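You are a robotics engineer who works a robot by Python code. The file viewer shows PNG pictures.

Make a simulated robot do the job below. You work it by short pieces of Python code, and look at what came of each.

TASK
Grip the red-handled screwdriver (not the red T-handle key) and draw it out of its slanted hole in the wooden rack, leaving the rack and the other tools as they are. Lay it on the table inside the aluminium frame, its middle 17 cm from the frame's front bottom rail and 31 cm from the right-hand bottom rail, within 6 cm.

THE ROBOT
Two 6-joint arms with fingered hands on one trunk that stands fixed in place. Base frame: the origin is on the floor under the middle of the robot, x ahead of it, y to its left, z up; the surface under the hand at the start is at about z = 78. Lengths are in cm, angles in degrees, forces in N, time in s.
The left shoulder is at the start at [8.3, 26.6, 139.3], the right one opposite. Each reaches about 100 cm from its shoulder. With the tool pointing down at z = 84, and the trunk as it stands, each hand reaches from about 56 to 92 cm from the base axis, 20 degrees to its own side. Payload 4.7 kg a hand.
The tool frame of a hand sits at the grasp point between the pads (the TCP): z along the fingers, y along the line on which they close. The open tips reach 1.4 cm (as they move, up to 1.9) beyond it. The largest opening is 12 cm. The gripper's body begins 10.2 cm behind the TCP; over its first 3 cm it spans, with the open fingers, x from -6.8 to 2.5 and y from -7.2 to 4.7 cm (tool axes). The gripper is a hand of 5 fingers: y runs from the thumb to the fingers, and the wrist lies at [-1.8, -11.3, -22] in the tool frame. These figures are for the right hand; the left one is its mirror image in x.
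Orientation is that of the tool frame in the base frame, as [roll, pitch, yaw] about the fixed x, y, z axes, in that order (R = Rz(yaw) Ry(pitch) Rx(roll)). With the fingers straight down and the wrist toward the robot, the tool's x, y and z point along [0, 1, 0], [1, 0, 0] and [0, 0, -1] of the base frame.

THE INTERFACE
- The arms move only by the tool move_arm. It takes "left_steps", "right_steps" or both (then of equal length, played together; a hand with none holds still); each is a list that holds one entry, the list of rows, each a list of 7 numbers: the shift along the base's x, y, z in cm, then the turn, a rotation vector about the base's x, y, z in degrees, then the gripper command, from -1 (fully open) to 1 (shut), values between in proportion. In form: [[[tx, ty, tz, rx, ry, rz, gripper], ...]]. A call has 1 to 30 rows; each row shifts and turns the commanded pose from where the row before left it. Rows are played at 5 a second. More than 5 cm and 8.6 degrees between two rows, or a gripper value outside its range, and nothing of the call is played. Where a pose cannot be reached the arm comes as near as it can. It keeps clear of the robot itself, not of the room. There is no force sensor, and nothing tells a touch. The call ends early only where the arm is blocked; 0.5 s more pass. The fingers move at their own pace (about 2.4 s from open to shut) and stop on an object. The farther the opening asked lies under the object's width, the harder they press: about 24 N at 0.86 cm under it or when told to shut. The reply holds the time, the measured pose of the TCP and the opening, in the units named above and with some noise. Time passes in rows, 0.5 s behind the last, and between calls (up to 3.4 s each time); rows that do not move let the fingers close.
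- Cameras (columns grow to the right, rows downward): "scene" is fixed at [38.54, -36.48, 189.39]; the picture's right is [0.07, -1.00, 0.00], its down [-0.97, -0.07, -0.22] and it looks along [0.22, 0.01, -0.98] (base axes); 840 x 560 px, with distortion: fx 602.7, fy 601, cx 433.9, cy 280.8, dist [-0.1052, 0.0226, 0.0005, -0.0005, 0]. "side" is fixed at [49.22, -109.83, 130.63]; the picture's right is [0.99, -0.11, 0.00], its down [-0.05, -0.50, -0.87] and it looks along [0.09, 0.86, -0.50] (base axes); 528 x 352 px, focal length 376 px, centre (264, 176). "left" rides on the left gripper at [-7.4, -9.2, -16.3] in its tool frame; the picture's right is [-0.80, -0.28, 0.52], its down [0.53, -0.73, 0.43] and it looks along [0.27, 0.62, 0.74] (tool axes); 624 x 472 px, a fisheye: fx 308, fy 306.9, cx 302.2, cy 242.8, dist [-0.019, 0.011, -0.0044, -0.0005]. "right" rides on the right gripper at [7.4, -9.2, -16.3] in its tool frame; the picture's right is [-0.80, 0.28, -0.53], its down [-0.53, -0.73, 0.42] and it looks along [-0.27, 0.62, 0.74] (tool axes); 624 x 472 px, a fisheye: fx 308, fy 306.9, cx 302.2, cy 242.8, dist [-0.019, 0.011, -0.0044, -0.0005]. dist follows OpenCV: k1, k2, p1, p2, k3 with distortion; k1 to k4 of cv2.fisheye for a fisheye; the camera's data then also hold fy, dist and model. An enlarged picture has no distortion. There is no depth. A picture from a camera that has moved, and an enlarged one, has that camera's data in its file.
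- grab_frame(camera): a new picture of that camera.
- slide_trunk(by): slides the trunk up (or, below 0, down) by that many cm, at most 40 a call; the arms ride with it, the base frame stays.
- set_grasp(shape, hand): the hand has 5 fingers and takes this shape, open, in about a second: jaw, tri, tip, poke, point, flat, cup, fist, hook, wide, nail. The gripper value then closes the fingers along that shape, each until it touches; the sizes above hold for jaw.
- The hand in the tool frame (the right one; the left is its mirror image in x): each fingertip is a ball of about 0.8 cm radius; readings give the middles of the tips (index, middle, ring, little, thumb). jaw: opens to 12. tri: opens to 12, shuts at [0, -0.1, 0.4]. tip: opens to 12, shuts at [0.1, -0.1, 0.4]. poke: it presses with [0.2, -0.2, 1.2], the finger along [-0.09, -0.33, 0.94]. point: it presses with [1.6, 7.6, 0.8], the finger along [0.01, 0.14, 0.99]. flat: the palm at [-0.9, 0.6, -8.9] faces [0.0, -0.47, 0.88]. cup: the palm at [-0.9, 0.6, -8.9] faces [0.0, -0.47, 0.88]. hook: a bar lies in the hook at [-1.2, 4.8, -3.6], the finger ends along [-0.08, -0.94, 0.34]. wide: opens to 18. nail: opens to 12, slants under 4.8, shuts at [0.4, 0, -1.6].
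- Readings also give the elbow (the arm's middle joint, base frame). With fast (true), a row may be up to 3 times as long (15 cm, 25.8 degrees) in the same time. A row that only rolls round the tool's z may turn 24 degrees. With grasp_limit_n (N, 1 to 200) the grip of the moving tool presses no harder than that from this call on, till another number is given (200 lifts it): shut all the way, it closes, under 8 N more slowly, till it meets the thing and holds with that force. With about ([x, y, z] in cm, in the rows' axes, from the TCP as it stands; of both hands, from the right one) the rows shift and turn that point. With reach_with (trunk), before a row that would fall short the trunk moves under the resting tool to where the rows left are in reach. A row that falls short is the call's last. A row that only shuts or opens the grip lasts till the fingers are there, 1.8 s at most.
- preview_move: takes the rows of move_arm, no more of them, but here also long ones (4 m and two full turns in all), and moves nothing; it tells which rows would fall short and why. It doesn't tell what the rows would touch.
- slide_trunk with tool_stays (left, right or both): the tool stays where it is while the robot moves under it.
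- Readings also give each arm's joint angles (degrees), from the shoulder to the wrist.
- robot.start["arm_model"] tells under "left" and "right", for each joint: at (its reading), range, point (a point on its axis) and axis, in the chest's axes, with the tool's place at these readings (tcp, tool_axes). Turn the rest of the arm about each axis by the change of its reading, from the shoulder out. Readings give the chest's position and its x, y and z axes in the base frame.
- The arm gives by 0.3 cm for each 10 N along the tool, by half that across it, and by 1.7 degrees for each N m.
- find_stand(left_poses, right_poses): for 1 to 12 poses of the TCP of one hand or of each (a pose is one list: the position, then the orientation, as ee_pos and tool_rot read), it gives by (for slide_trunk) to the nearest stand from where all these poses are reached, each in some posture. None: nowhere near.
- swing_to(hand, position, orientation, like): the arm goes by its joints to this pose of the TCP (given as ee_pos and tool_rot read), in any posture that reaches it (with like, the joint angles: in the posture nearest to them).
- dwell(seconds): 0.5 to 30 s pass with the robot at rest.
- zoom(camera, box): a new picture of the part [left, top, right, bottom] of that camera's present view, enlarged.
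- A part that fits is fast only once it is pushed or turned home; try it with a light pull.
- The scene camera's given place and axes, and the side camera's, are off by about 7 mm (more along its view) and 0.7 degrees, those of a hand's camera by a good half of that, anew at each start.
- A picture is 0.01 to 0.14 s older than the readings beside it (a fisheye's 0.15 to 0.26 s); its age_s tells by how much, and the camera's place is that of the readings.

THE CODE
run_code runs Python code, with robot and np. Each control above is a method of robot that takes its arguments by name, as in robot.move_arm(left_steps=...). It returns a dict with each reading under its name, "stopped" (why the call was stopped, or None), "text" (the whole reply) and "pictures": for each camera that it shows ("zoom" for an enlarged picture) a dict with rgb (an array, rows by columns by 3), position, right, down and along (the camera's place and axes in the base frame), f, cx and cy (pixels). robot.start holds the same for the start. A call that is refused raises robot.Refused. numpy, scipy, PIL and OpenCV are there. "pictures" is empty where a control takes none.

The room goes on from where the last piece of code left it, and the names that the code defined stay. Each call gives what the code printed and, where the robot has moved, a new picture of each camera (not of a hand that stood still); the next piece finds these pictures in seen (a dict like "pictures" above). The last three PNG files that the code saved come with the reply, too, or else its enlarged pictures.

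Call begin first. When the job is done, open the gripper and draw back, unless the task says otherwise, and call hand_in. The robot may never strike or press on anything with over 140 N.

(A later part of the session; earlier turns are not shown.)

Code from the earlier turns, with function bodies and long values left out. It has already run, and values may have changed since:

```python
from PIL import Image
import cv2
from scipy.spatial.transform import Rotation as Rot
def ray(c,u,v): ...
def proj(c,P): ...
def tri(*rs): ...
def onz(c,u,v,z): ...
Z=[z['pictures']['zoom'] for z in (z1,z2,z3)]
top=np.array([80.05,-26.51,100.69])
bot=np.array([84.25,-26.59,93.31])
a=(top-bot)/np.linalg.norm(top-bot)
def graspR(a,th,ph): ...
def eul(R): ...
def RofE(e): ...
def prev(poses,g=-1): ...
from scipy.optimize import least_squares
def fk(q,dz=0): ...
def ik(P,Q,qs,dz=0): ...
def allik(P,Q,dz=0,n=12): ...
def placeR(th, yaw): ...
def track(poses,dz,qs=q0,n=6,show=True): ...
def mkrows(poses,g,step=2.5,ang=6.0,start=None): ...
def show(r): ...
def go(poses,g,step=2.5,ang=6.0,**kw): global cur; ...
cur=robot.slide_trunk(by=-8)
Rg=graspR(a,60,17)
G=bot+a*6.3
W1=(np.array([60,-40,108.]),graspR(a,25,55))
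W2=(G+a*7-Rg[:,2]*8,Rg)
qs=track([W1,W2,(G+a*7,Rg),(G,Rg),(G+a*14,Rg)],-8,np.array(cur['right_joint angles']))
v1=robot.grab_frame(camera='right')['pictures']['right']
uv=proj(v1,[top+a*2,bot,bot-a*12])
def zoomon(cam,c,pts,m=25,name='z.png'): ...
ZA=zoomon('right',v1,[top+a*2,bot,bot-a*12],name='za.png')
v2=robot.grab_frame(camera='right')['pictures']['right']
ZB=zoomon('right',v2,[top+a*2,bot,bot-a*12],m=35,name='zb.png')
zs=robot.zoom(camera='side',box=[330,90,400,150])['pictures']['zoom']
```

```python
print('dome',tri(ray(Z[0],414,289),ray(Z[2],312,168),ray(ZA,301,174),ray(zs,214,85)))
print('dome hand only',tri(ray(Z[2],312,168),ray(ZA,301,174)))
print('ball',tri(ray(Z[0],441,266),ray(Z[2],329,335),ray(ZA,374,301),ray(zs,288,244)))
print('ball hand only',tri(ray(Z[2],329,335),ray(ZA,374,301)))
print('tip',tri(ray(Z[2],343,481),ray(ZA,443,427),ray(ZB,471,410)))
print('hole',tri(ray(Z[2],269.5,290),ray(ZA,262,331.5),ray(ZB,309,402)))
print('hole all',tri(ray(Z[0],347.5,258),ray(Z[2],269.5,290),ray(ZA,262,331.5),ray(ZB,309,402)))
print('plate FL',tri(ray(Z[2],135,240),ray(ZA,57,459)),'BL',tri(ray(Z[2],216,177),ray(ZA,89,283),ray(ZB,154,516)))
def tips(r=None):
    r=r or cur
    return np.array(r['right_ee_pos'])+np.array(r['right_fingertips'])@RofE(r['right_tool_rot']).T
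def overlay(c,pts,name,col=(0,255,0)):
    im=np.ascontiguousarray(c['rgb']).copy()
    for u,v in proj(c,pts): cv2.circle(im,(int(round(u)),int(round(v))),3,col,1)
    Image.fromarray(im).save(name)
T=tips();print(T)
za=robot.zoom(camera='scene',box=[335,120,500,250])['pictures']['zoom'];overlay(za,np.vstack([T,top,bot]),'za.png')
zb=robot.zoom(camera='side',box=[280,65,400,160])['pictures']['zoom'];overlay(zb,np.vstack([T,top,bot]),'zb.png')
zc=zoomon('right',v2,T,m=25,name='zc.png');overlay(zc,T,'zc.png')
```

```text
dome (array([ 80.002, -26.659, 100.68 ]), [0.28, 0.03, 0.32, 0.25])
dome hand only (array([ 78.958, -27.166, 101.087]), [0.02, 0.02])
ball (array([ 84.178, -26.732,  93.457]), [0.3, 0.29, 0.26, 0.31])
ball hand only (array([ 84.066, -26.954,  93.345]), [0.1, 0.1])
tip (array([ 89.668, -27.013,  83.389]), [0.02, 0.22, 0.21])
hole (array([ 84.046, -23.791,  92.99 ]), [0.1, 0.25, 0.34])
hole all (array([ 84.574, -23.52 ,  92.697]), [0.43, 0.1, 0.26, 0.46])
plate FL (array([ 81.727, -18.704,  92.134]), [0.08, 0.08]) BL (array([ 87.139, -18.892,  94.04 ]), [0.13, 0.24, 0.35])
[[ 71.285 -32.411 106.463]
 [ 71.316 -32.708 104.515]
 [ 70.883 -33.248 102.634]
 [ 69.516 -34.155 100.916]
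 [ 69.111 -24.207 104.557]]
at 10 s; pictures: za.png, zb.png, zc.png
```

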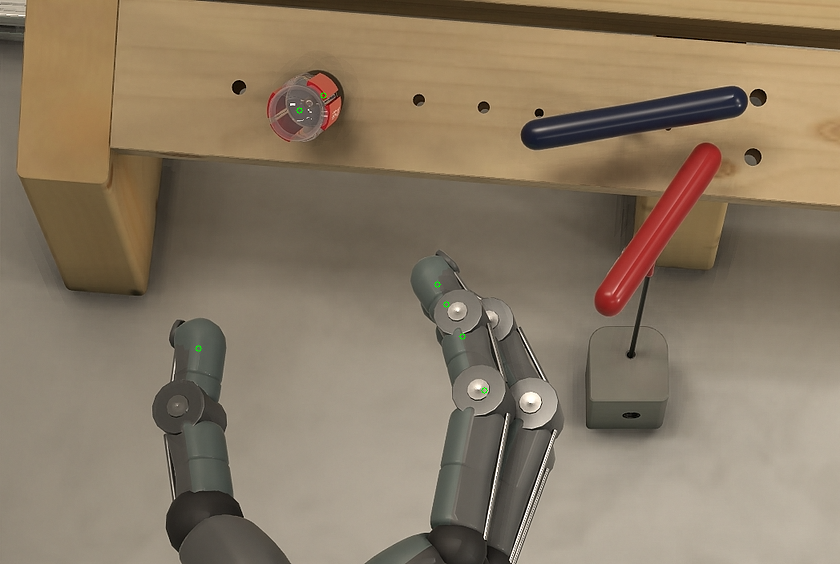

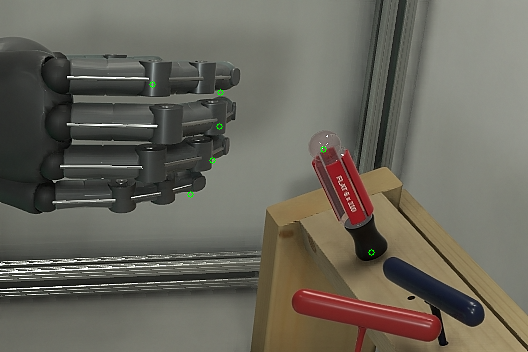

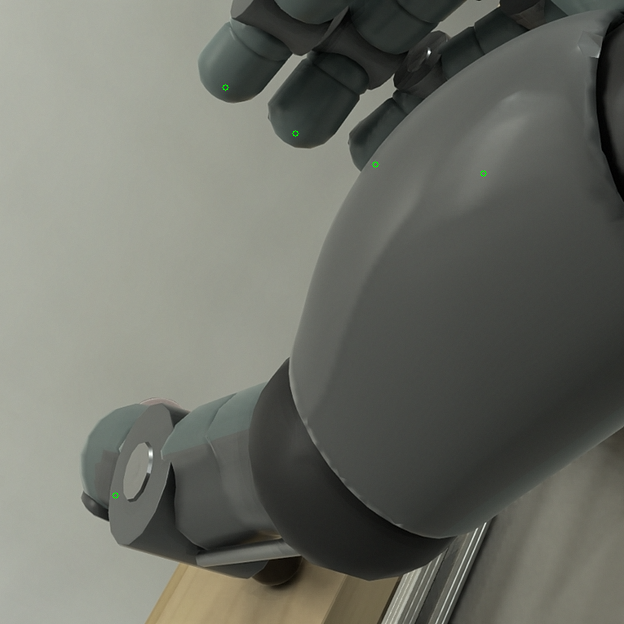

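```python
def adj(c,d):
    B=np.stack([c['right'],c['down'],c['along']],1)
    B2=B@Rot.from_rotvec(np.radians(d[3:])).as_matrix()
    o=dict(c);o['position']=np.array(c['position'])+B@d[:3];o['right'],o['down'],o['along']=B2.T;return o
names=['dome','ball','tip','hole','r1','r2','FL','BL','redT','blueT','foot']
obs=[('dome',0,Z[0],414,289),('dome',2,Z[2],312,168),('dome',2,ZA,301,174),('dome',1,zs,214,85),
('ball',0,Z[0],441,266),('ball',2,Z[2],329,335),('ball',2,ZA,374,301),('ball',1,zs,288,244),
('tip',2,Z[2],343,481),('tip',2,ZA,443,427),('tip',2,ZB,471,410),
('hole',0,Z[0],347.5,258),('hole',2,Z[2],269.5,290),('hole',2,ZA,262,331.5),('hole',2,ZB,309,402),
('r1',0,Z[0],558,272.5),('r1',2,Z[2],402,398.5),('r1',2,ZA,515.5,275),
('r2',0,Z[0],634,281),('r2',2,Z[2],446.5,436.5),('r2',2,ZA,601,258.5),('r2',1,zs,350,325),
('FL',0,Z[0],198,329),('FL',2,Z[2],135,240),('FL',2,ZA,57,459),('FL',1,zs,174,201),
('BL',0,Z[0],209,150),('BL',2,Z[2],216,177),('BL',2,ZA,89,283),('BL',2,ZB,154,516),('BL',1,zs,301,160),
('redT',0,Z[0],780,508),('redT',1,Z[1],196,215),('redT',2,Z[2],485,524),
('blueT',0,Z[0],696,313),('blueT',1,Z[1],283,185),('blueT',2,Z[2],488,424),
('foot',0,Z[0],240,499),('foot',1,Z[1],156,289),('foot',2,Z[2],102,495)]
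fixed=[(T[0],0,za,433,279),(T[4],0,za,201,343),(T[0],1,zb,227,75),(T[3],1,zb,194,183),(T[0],2,zc,229,72),(T[1],2,zc,300,117)]
X0=np.array([tri(*[ray(o[2],o[3],o[4]) for o in obs if o[0]==n])[0] for n in names])
def res(v):
    D=v[:18].reshape(3,6);X=v[18:].reshape(-1,3);r=[]
    for n,k,c,u,w in obs:
        o,d=ray(adj(c,D[k]),u,w);r+=list(np.cross(X[names.index(n)]-o,d)/0.1)
    for P,k,c,u,w in fixed:
        o,d=ray(adj(c,D[k]),u,w);r+=list(np.cross(P-o,d)/0.2)
    sg=np.array([[.5,.5,.9,.5,.5,.5],[.5,.5,.9,.5,.5,.5],[.3,.3,.5,.3,.3,.3]])
    return np.r_[r,(D/sg).ravel()]
sol=least_squares(res,np.r_[np.zeros(18),X0.ravel()])
D=sol.x[:18].reshape(3,6);X=dict(zip(names,sol.x[18:].reshape(-1,3)))
print(D,sol.cost)
for n in names: print(n,X[n])
for p,q in [('dome','ball'),('dome','tip'),('ball','tip')]:
    d=X[p]-X[q];print(p,q,np.linalg.norm(d),d/np.linalg.norm(d),np.degrees(np.arctan2(-d[0],d[2])))
d=X['BL']-X['FL'];print('plate tilt',np.degrees(np.arctan2(d[2],d[0])))
```

```text
[[-0.122 -0.141 -0.723 -0.261  0.252 -0.322]
 [-0.281  0.136  0.21  -0.464  0.099 -0.218]
 [-0.244  0.326 -0.363 -0.23   0.039 -0.139]] 12.661395848692761
dome [ 80.006 -26.433 100.017]
ball [ 84.226 -26.518  92.697]
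tip [ 90.374 -26.486  82.276]
hole [ 84.587 -23.191  92.177]
r1 [ 84.571 -30.599  92.239]
r2 [ 84.447 -33.276  92.23 ]
FL [ 81.959 -18.085  91.33 ]
BL [ 87.769 -18.152  93.217]
redT [ 75.331 -38.883  95.172]
blueT [ 82.006 -35.621  95.433]
foot [ 80.609 -18.058  78.248]
dome ball 8.448933963578972 [-0.499  0.01   0.866] 29.962417298948523
dome tip 20.54782315068243 [-0.505  0.003  0.863] 30.303085825574392
ball tip 12.09954689731913 [-0.508 -0.003  0.861] 30.540957487231573
plate tilt 17.99279953794993
at 10 s; pictures: none, as the robot has not moved
```

```python
ball=X['ball'];a=np.array([-0.503,0.005,0.864]);a/=np.linalg.norm(a)
Rg=graspR(a,62,17);G=ball+a*6.0+Rg[:,2]*0.1
print(G,Rg)
go([(G+a*5,Rg)],0.0,step=1.0,ang=3)
T=tips();print(T)
za=robot.zoom(camera='scene',box=[335,110,500,220])['pictures']['zoom'];overlay(adj(za,D[0]),np.vstack([T,X['dome'],ball]),'za.png')
zb=robot.zoom(camera='side',box=[300,70,420,165])['pictures']['zoom'];overlay(adj(zb,D[1]),np.vstack([T,X['dome'],ball]),'zb.png')
```

```text
[ 81.304 -26.463  97.884] [[-0.056  0.25   0.967]
 [ 0.142 -0.956  0.256]
 [ 0.988  0.151  0.018]]
stopped None pos [78.92, -26.44, 101.98] rot [84.4, -81.4, 110.5] w 5.98 q [17.2, -1.8, 0.0, 92.6, -68.4, -29.3, 145.1] el [22.63, -24.66, 91.09]
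[[ 80.249 -29.818 103.217]
 [ 80.496 -30.245 101.267]
 [ 80.079 -30.627  99.317]
 [ 78.803 -31.529  97.648]
 [ 78.304 -22.632 101.418]]
at 12 s; pictures: scene, right, side, za.png, zb.png
```

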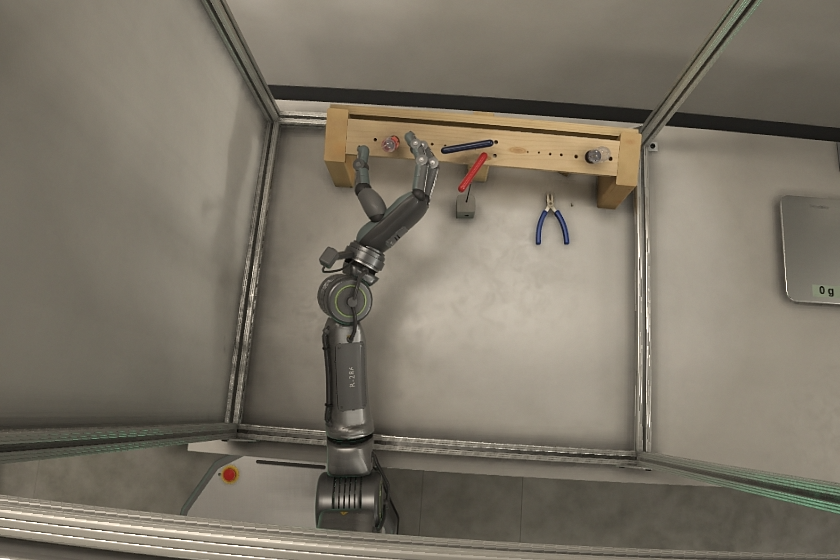

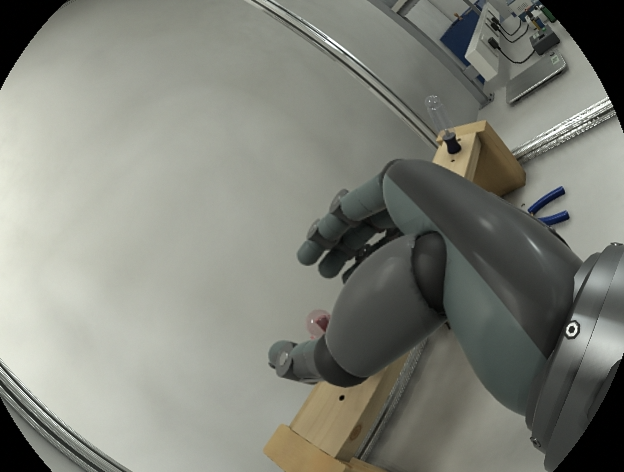

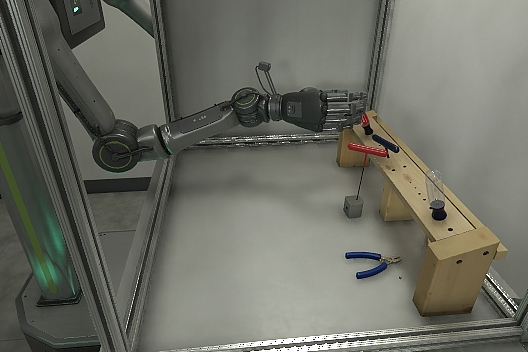

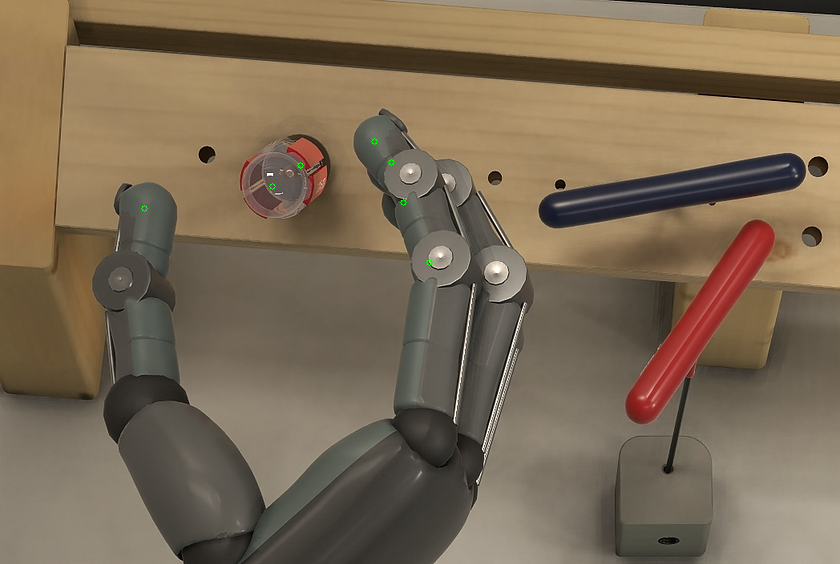

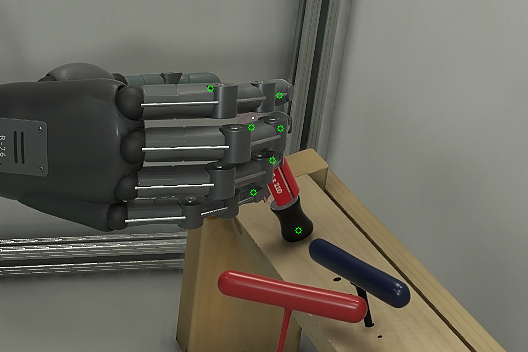

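```python
go([(G,Rg)],0.0,step=0.7,ang=3)
T=tips();print(T)
za=robot.zoom(camera='scene',box=[335,110,500,220])['pictures']['zoom'];overlay(adj(za,D[0]),np.vstack([T,X['dome'],ball]),'za.png')
zb=robot.zoom(camera='side',box=[300,70,420,165])['pictures']['zoom'];overlay(adj(zb,D[1]),np.vstack([T,X['dome'],ball]),'zb.png')
zc=robot.zoom(camera='right',box=[230,220,390,400])['pictures']['zoom'];overlay(adj(zc,D[2]),np.vstack([T,X['dome'],ball,G]),'zc.png')
```

```text
stopped None pos [81.45, -26.37, 98.09] rot [81.0, -81.3, 113.8] w 5.98 q [19.7, -0.9, 0.0, 81.5, -84.4, -27.8, 164.4] el [24.41, -24.65, 91.82]
[[ 82.765 -29.752  99.333]
 [ 83.028 -30.175  97.385]
 [ 82.629 -30.554  95.43 ]
 [ 81.366 -31.451  93.748]
 [ 80.843 -22.56   97.529]]
at 14 s; pictures: scene, right, side, za.png, zb.png, zc.png
```

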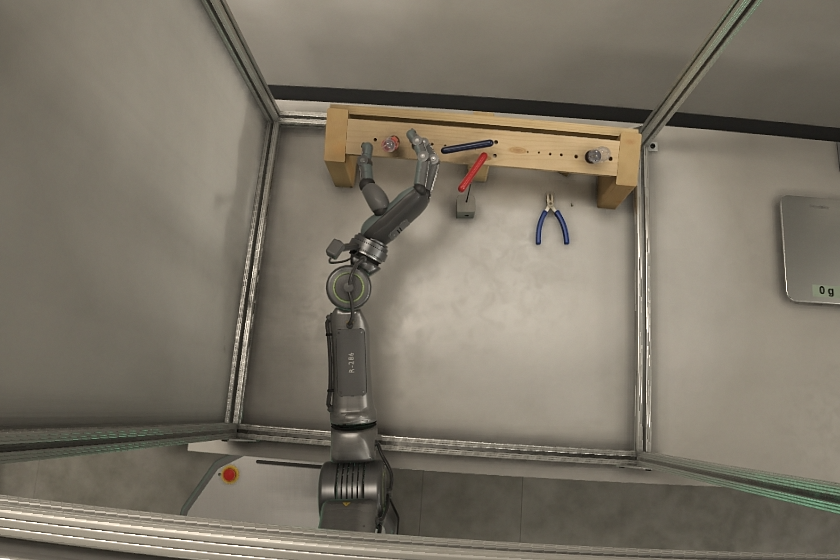

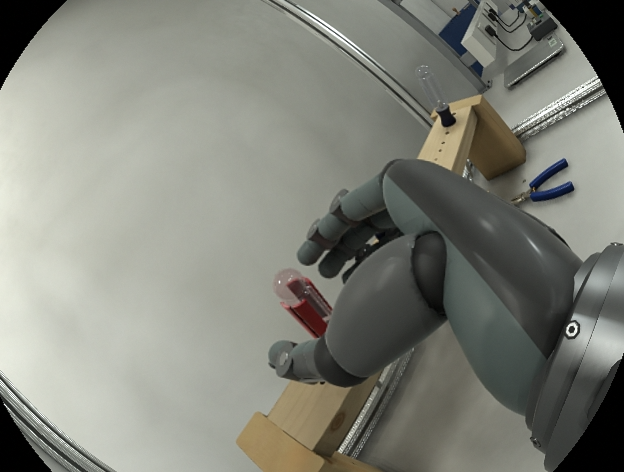

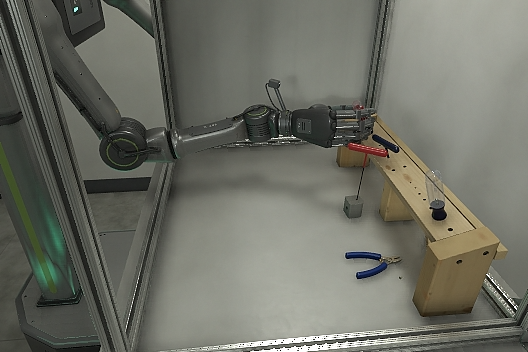

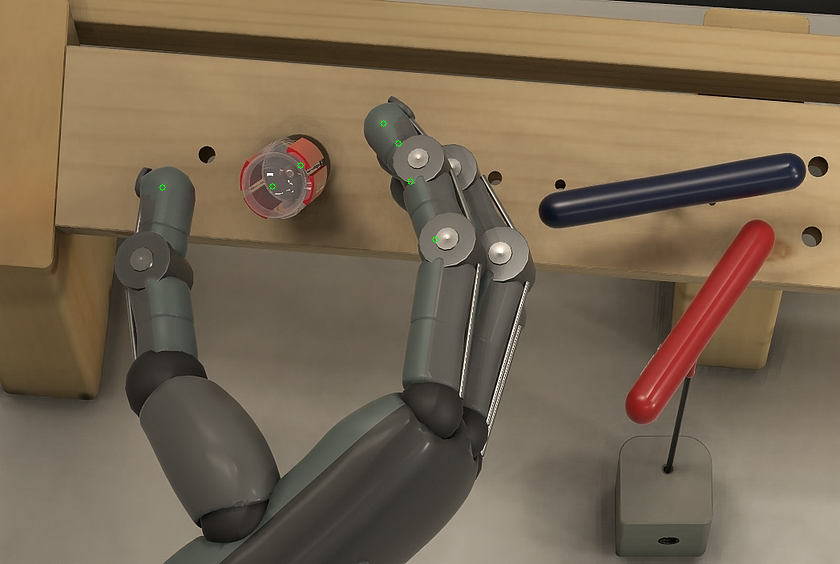

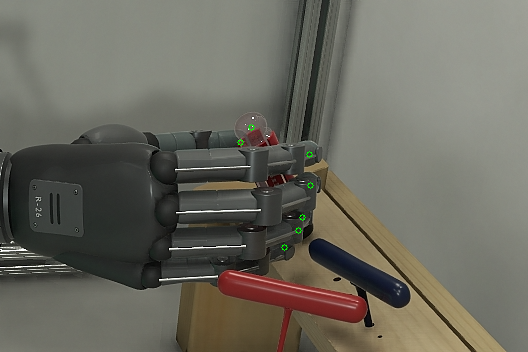

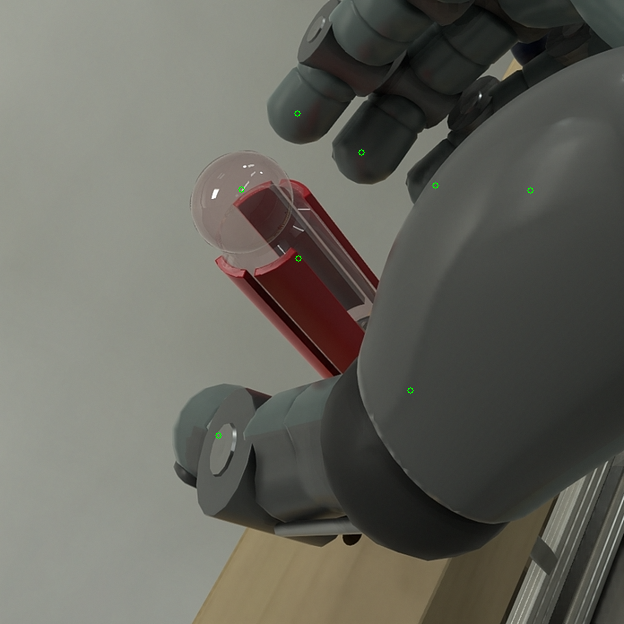

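```python
d=-Rg[:,2]*0.2+np.array([0,-0.07,-0.1])
cur=robot.move_arm(right_steps=[[[*map(float,d),0,0,0,0.0],[0,0,0,0,0,0,0.0]]]);show(cur)
cur=robot.move_arm(right_steps=[[[0,0,0,0,0,0,0.15],[0,0,0,0,0,0,0.3],[0,0,0,0,0,0,0.4]]],grasp_limit_n=8);show(cur);print(cur['right_fingertips'])
cur=robot.move_arm(right_steps=[[[0,0,0,0,0,0,1.0]]+[[0,0,0,0,0,0,1.0]]*4],grasp_limit_n=8);show(cur);print(cur['right_fingertips'])
def looks():
    global za,zb,zc
    T=tips()
    za=robot.zoom(camera='scene',box=[335,110,500,220])['pictures']['zoom'];overlay(adj(za,D[0]),np.vstack([X['dome'],ball,X['hole']]),'za.png')
    zb=robot.zoom(camera='side',box=[300,70,420,165])['pictures']['zoom'];overlay(adj(zb,D[1]),np.vstack([X['dome'],ball]),'zb.png')
    zc=robot.zoom(camera='right',box=[230,220,390,400])['pictures']['zoom'];overlay(adj(zc,D[2]),np.vstack([X['dome'],ball]),'zc.png')
looks()
```

```text
stopped None pos [81.22, -26.66, 97.96] rot [80.9, -81.4, 113.9] w 5.98 q [19.4, -0.8, 0.0, 81.8, -84.3, -27.7, 164.4] el [24.19, -25.12, 91.82]
stopped None pos [81.22, -26.66, 97.96] rot [80.9, -81.4, 113.9] w 3.63 q [19.4, -0.8, 0.0, 81.8, -84.3, -27.7, 164.3] el [24.19, -25.12, 91.82]
[[0.63, 2.62, 0.51], [-1.29, 2.69, 0.43], [-3.15, 2.58, -0.03], [-5.07, 3.02, -1.48], [-0.02, -2.56, 0.35]]
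stopped None pos [81.2, -26.68, 97.97] rot [81.7, -81.1, 113.1] w 1.83 q [19.4, -0.8, 0.0, 81.8, -84.3, -27.7, 164.3] el [24.19, -25.12, 91.82]
[[0.72, 1.72, 0.44], [-1.29, 1.66, 0.53], [-3.19, 1.22, -0.06], [-5.03, 1.38, -1.46], [-0.01, -1.89, 0.28]]
at 18 s; pictures: scene, right, side, za.png, zb.png, zc.png
```

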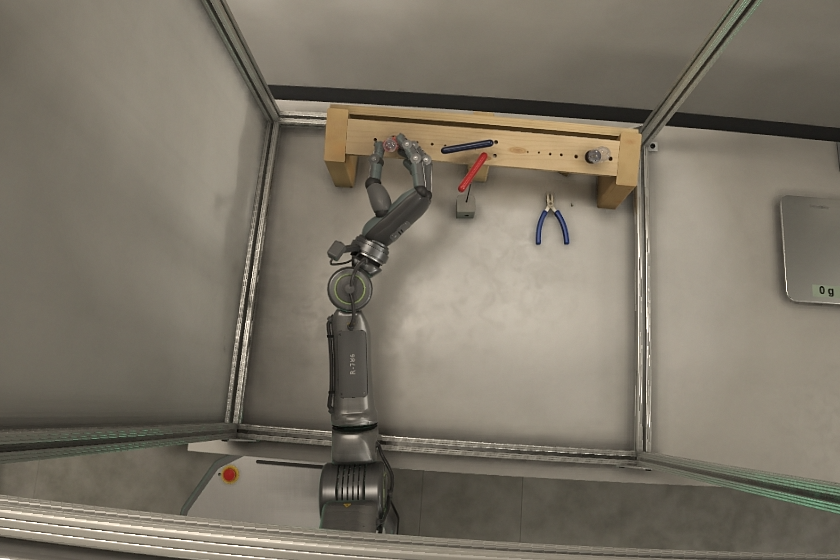

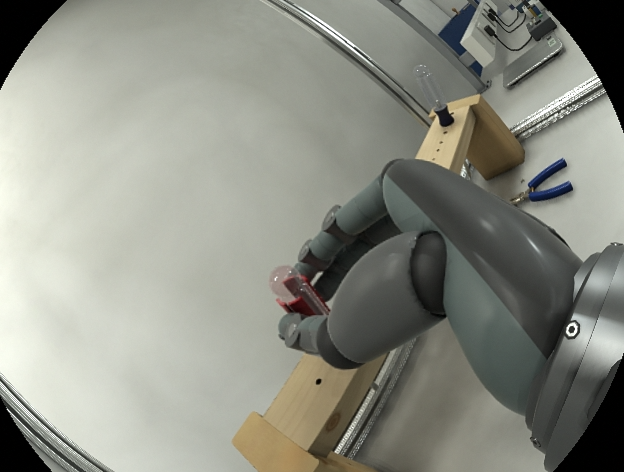

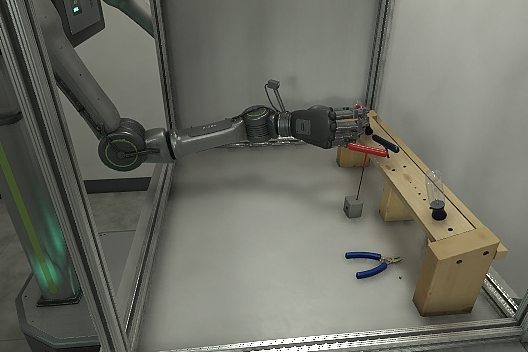

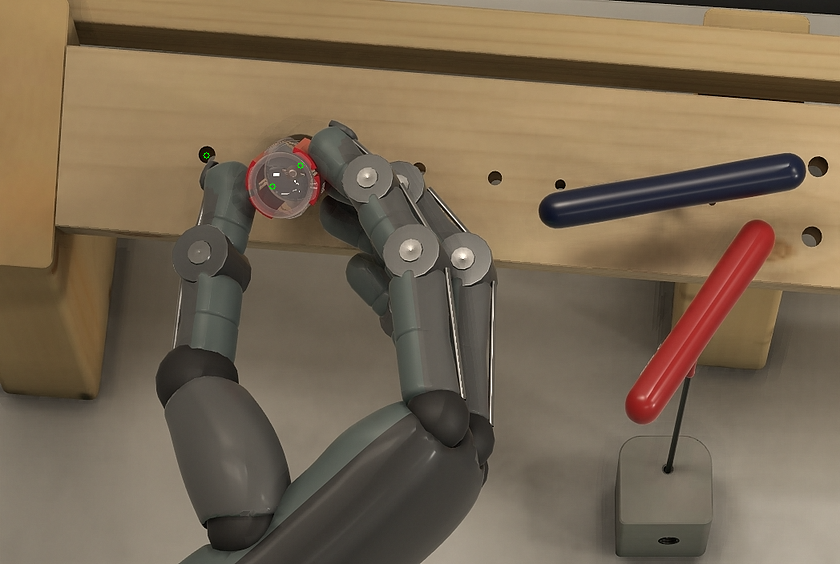

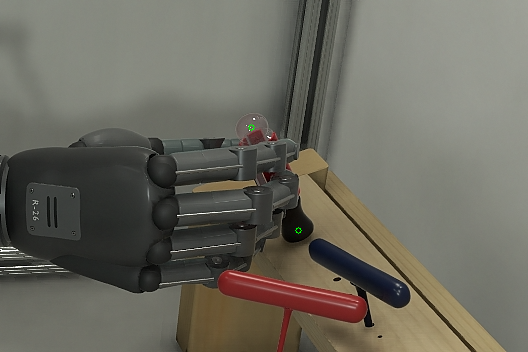

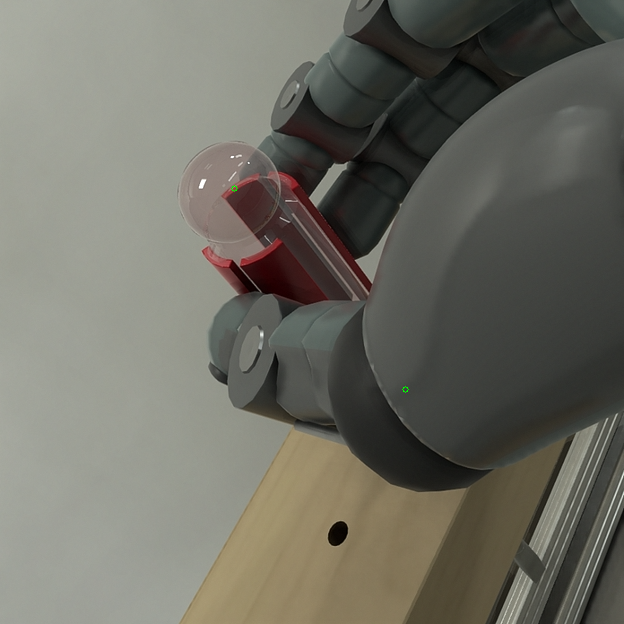

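```python
cur=robot.move_arm(right_steps=[[[0,0,0,0,0,0,1.0]]*3],grasp_limit_n=18);show(cur);print(cur['right_fingertips'])
ap=np.array([-0.497,0.0,0.868])
cur=robot.move_arm(right_steps=[[[*map(float,ap*0.4),0,0,0,1.0]]*8]);show(cur);print(cur['right_fingertips'])
looks()
```

```text
stopped None pos [81.21, -26.67, 97.95] rot [81.6, -81.2, 113.2] w 1.64 q [19.3, -0.8, 0.0, 81.8, -84.2, -27.7, 164.2] el [24.37, -25.09, 91.62]
[[0.72, 1.72, 0.44], [-1.29, 1.66, 0.53], [-3.19, 1.22, -0.06], [-5.03, 1.38, -1.46], [-0.07, -1.79, 0.31]]
stopped None pos [79.41, -26.75, 100.59] rot [81.7, -81.1, 113.1] w 1.62 q [17.6, -1.4, 0.0, 89.2, -74.0, -28.3, 151.9] el [22.92, -24.78, 91.28]
[[0.72, 1.72, 0.44], [-1.29, 1.66, 0.53], [-3.19, 1.22, -0.06], [-5.03, 1.38, -1.46], [-0.07, -1.79, 0.31]]
at 21 s; pictures: scene, right, side, za.png, zb.png, zc.png
```

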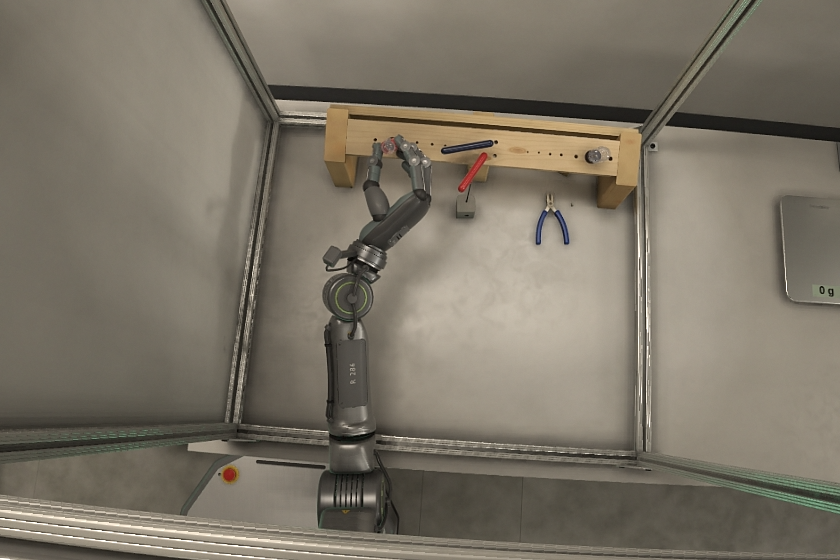

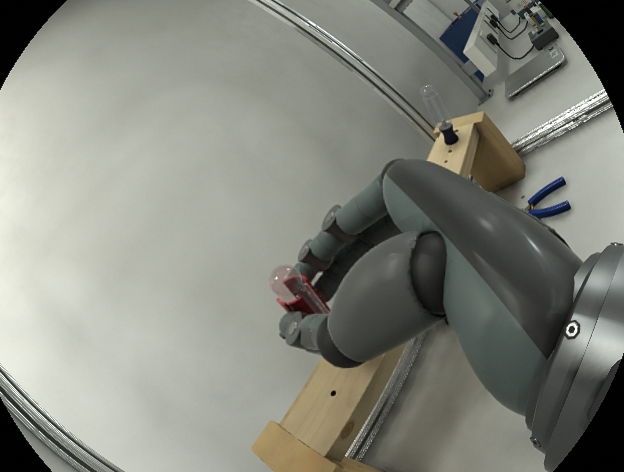

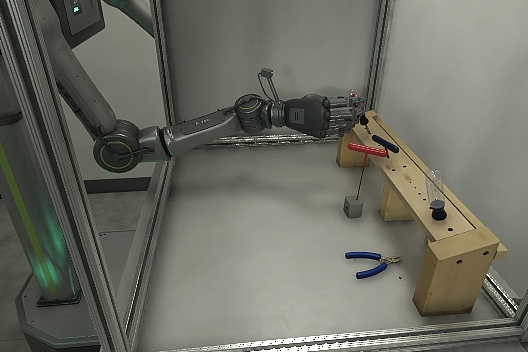

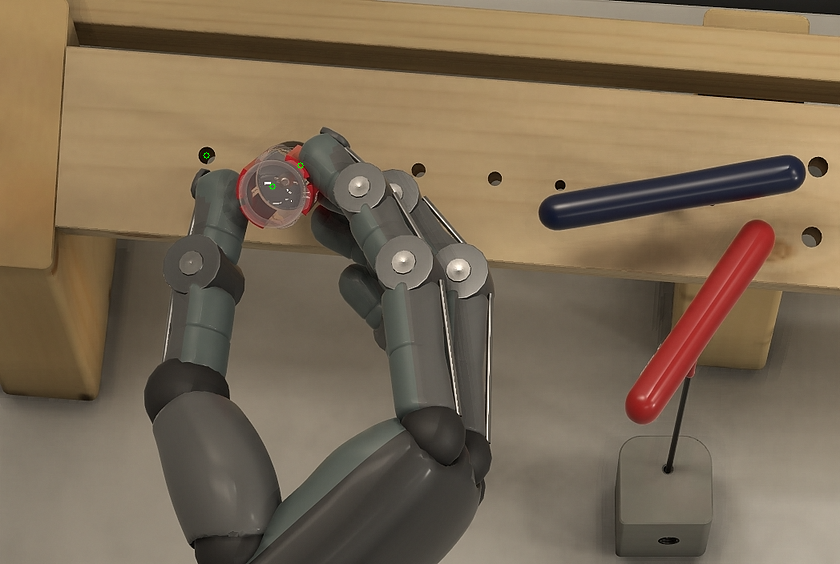

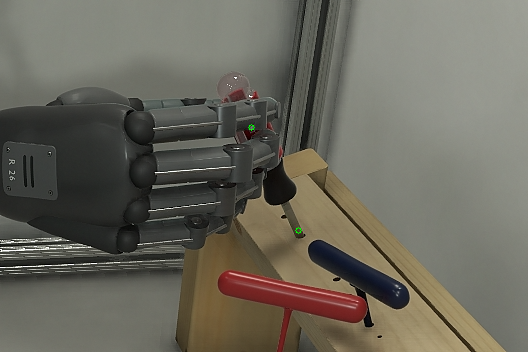

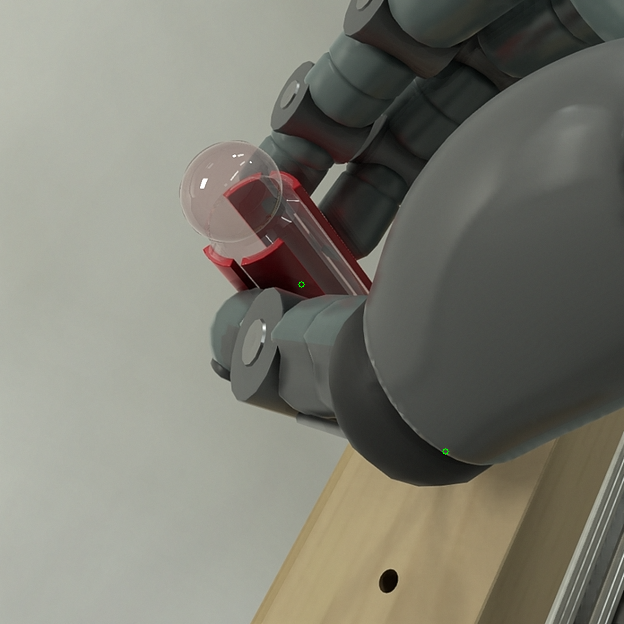

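```python
ap=np.array([-0.475,-0.012,0.88])
cur=robot.move_arm(right_steps=[[[*map(float,ap*0.45),0,0,0,1.0]]*10]);show(cur);print(cur['right_fingertips'])
looks()
```

```text
stopped None pos [77.41, -26.59, 104.72] rot [81.7, -81.1, 113.1] w 1.65 q [16.2, -2.0, 0.0, 98.6, -61.2, -31.0, 136.5] el [22.02, -24.46, 91.03]
[[0.72, 1.72, 0.44], [-1.29, 1.66, 0.53], [-3.19, 1.22, -0.06], [-5.03, 1.38, -1.46], [-0.07, -1.79, 0.31]]
at 24 s; pictures: scene, right, side, za.png, zb.png, zc.png
```

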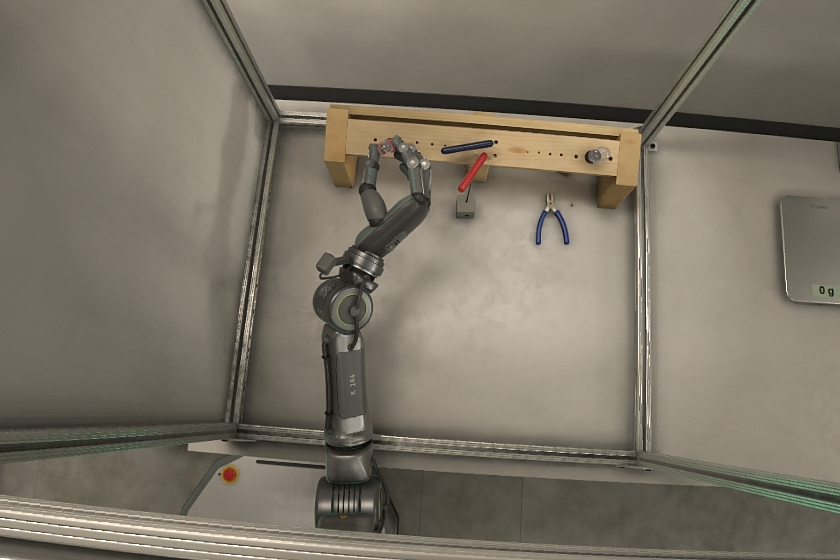

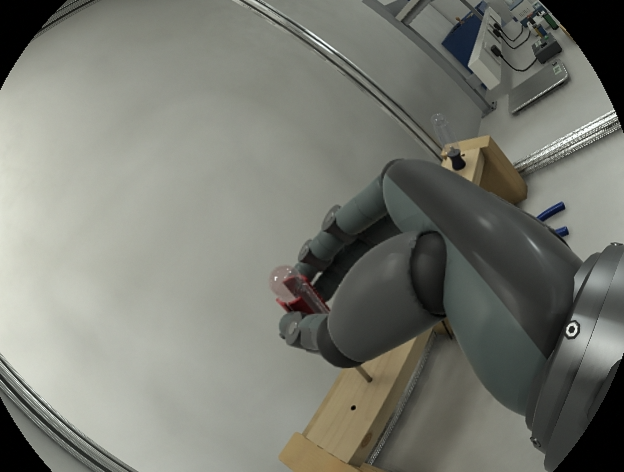

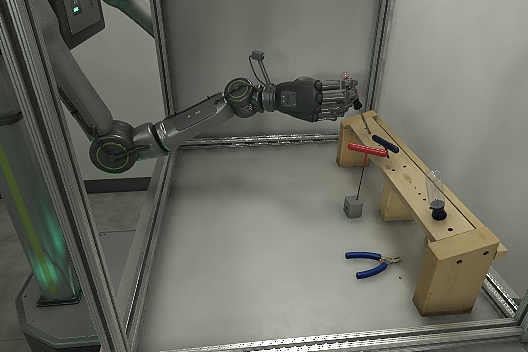

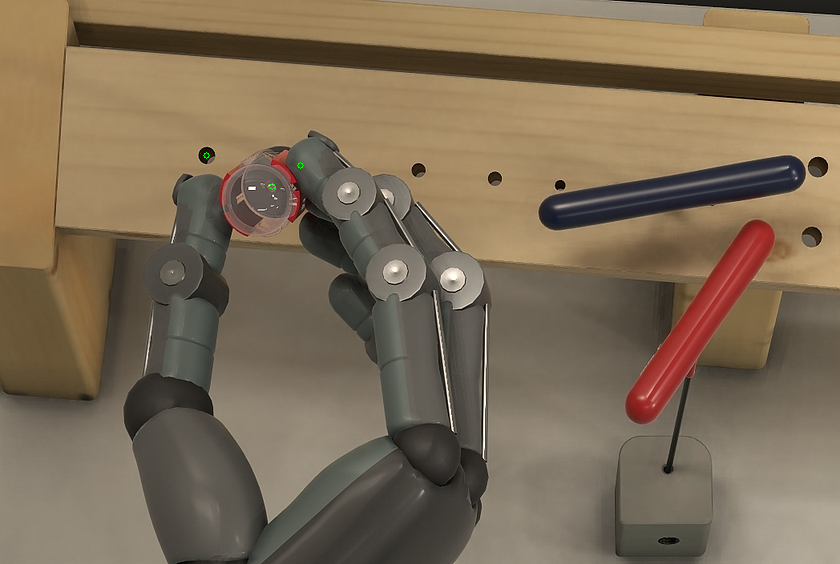

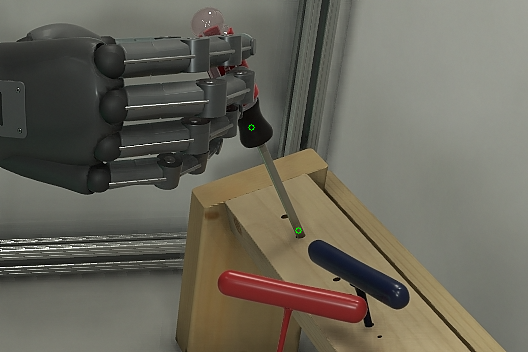

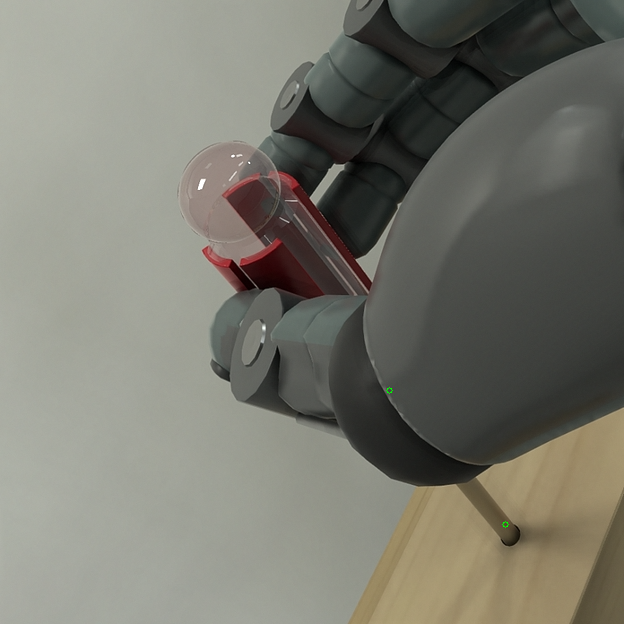

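```python
ap=np.array([-0.492,-0.02,0.87])
cur=robot.move_arm(right_steps=[[[*map(float,ap*0.5),0,0,0,1.0]]*15]);show(cur);print(cur['right_fingertips'])
za=robot.zoom(camera='scene',box=[335,110,500,220])['pictures']['zoom'];overlay(adj(za,D[0]),np.vstack([X['hole']]),'za.png')
zb=robot.zoom(camera='side',box=[290,35,420,145])['pictures']['zoom'];Image.fromarray(zb['rgb']).save('zb.png')
zc=robot.zoom(camera='right',box=[250,250,430,430])['pictures']['zoom'];Image.fromarray(zc['rgb']).save('zc.png')
```

```text
stopped None pos [73.77, -26.82, 111.0] rot [81.6, -81.2, 113.2] w 1.63 q [15.2, -2.9, 0.0, 112.0, -46.6, -38.0, 118.0] el [21.2, -23.71, 90.66]
[[0.72, 1.72, 0.44], [-1.35, 1.55, 0.41], [-3.19, 1.22, -0.06], [-5.03, 1.38, -1.46], [0.19, -1.79, 0.28]]
at 27 s; pictures: scene, right, side, za.png, zb.png, zc.png
```

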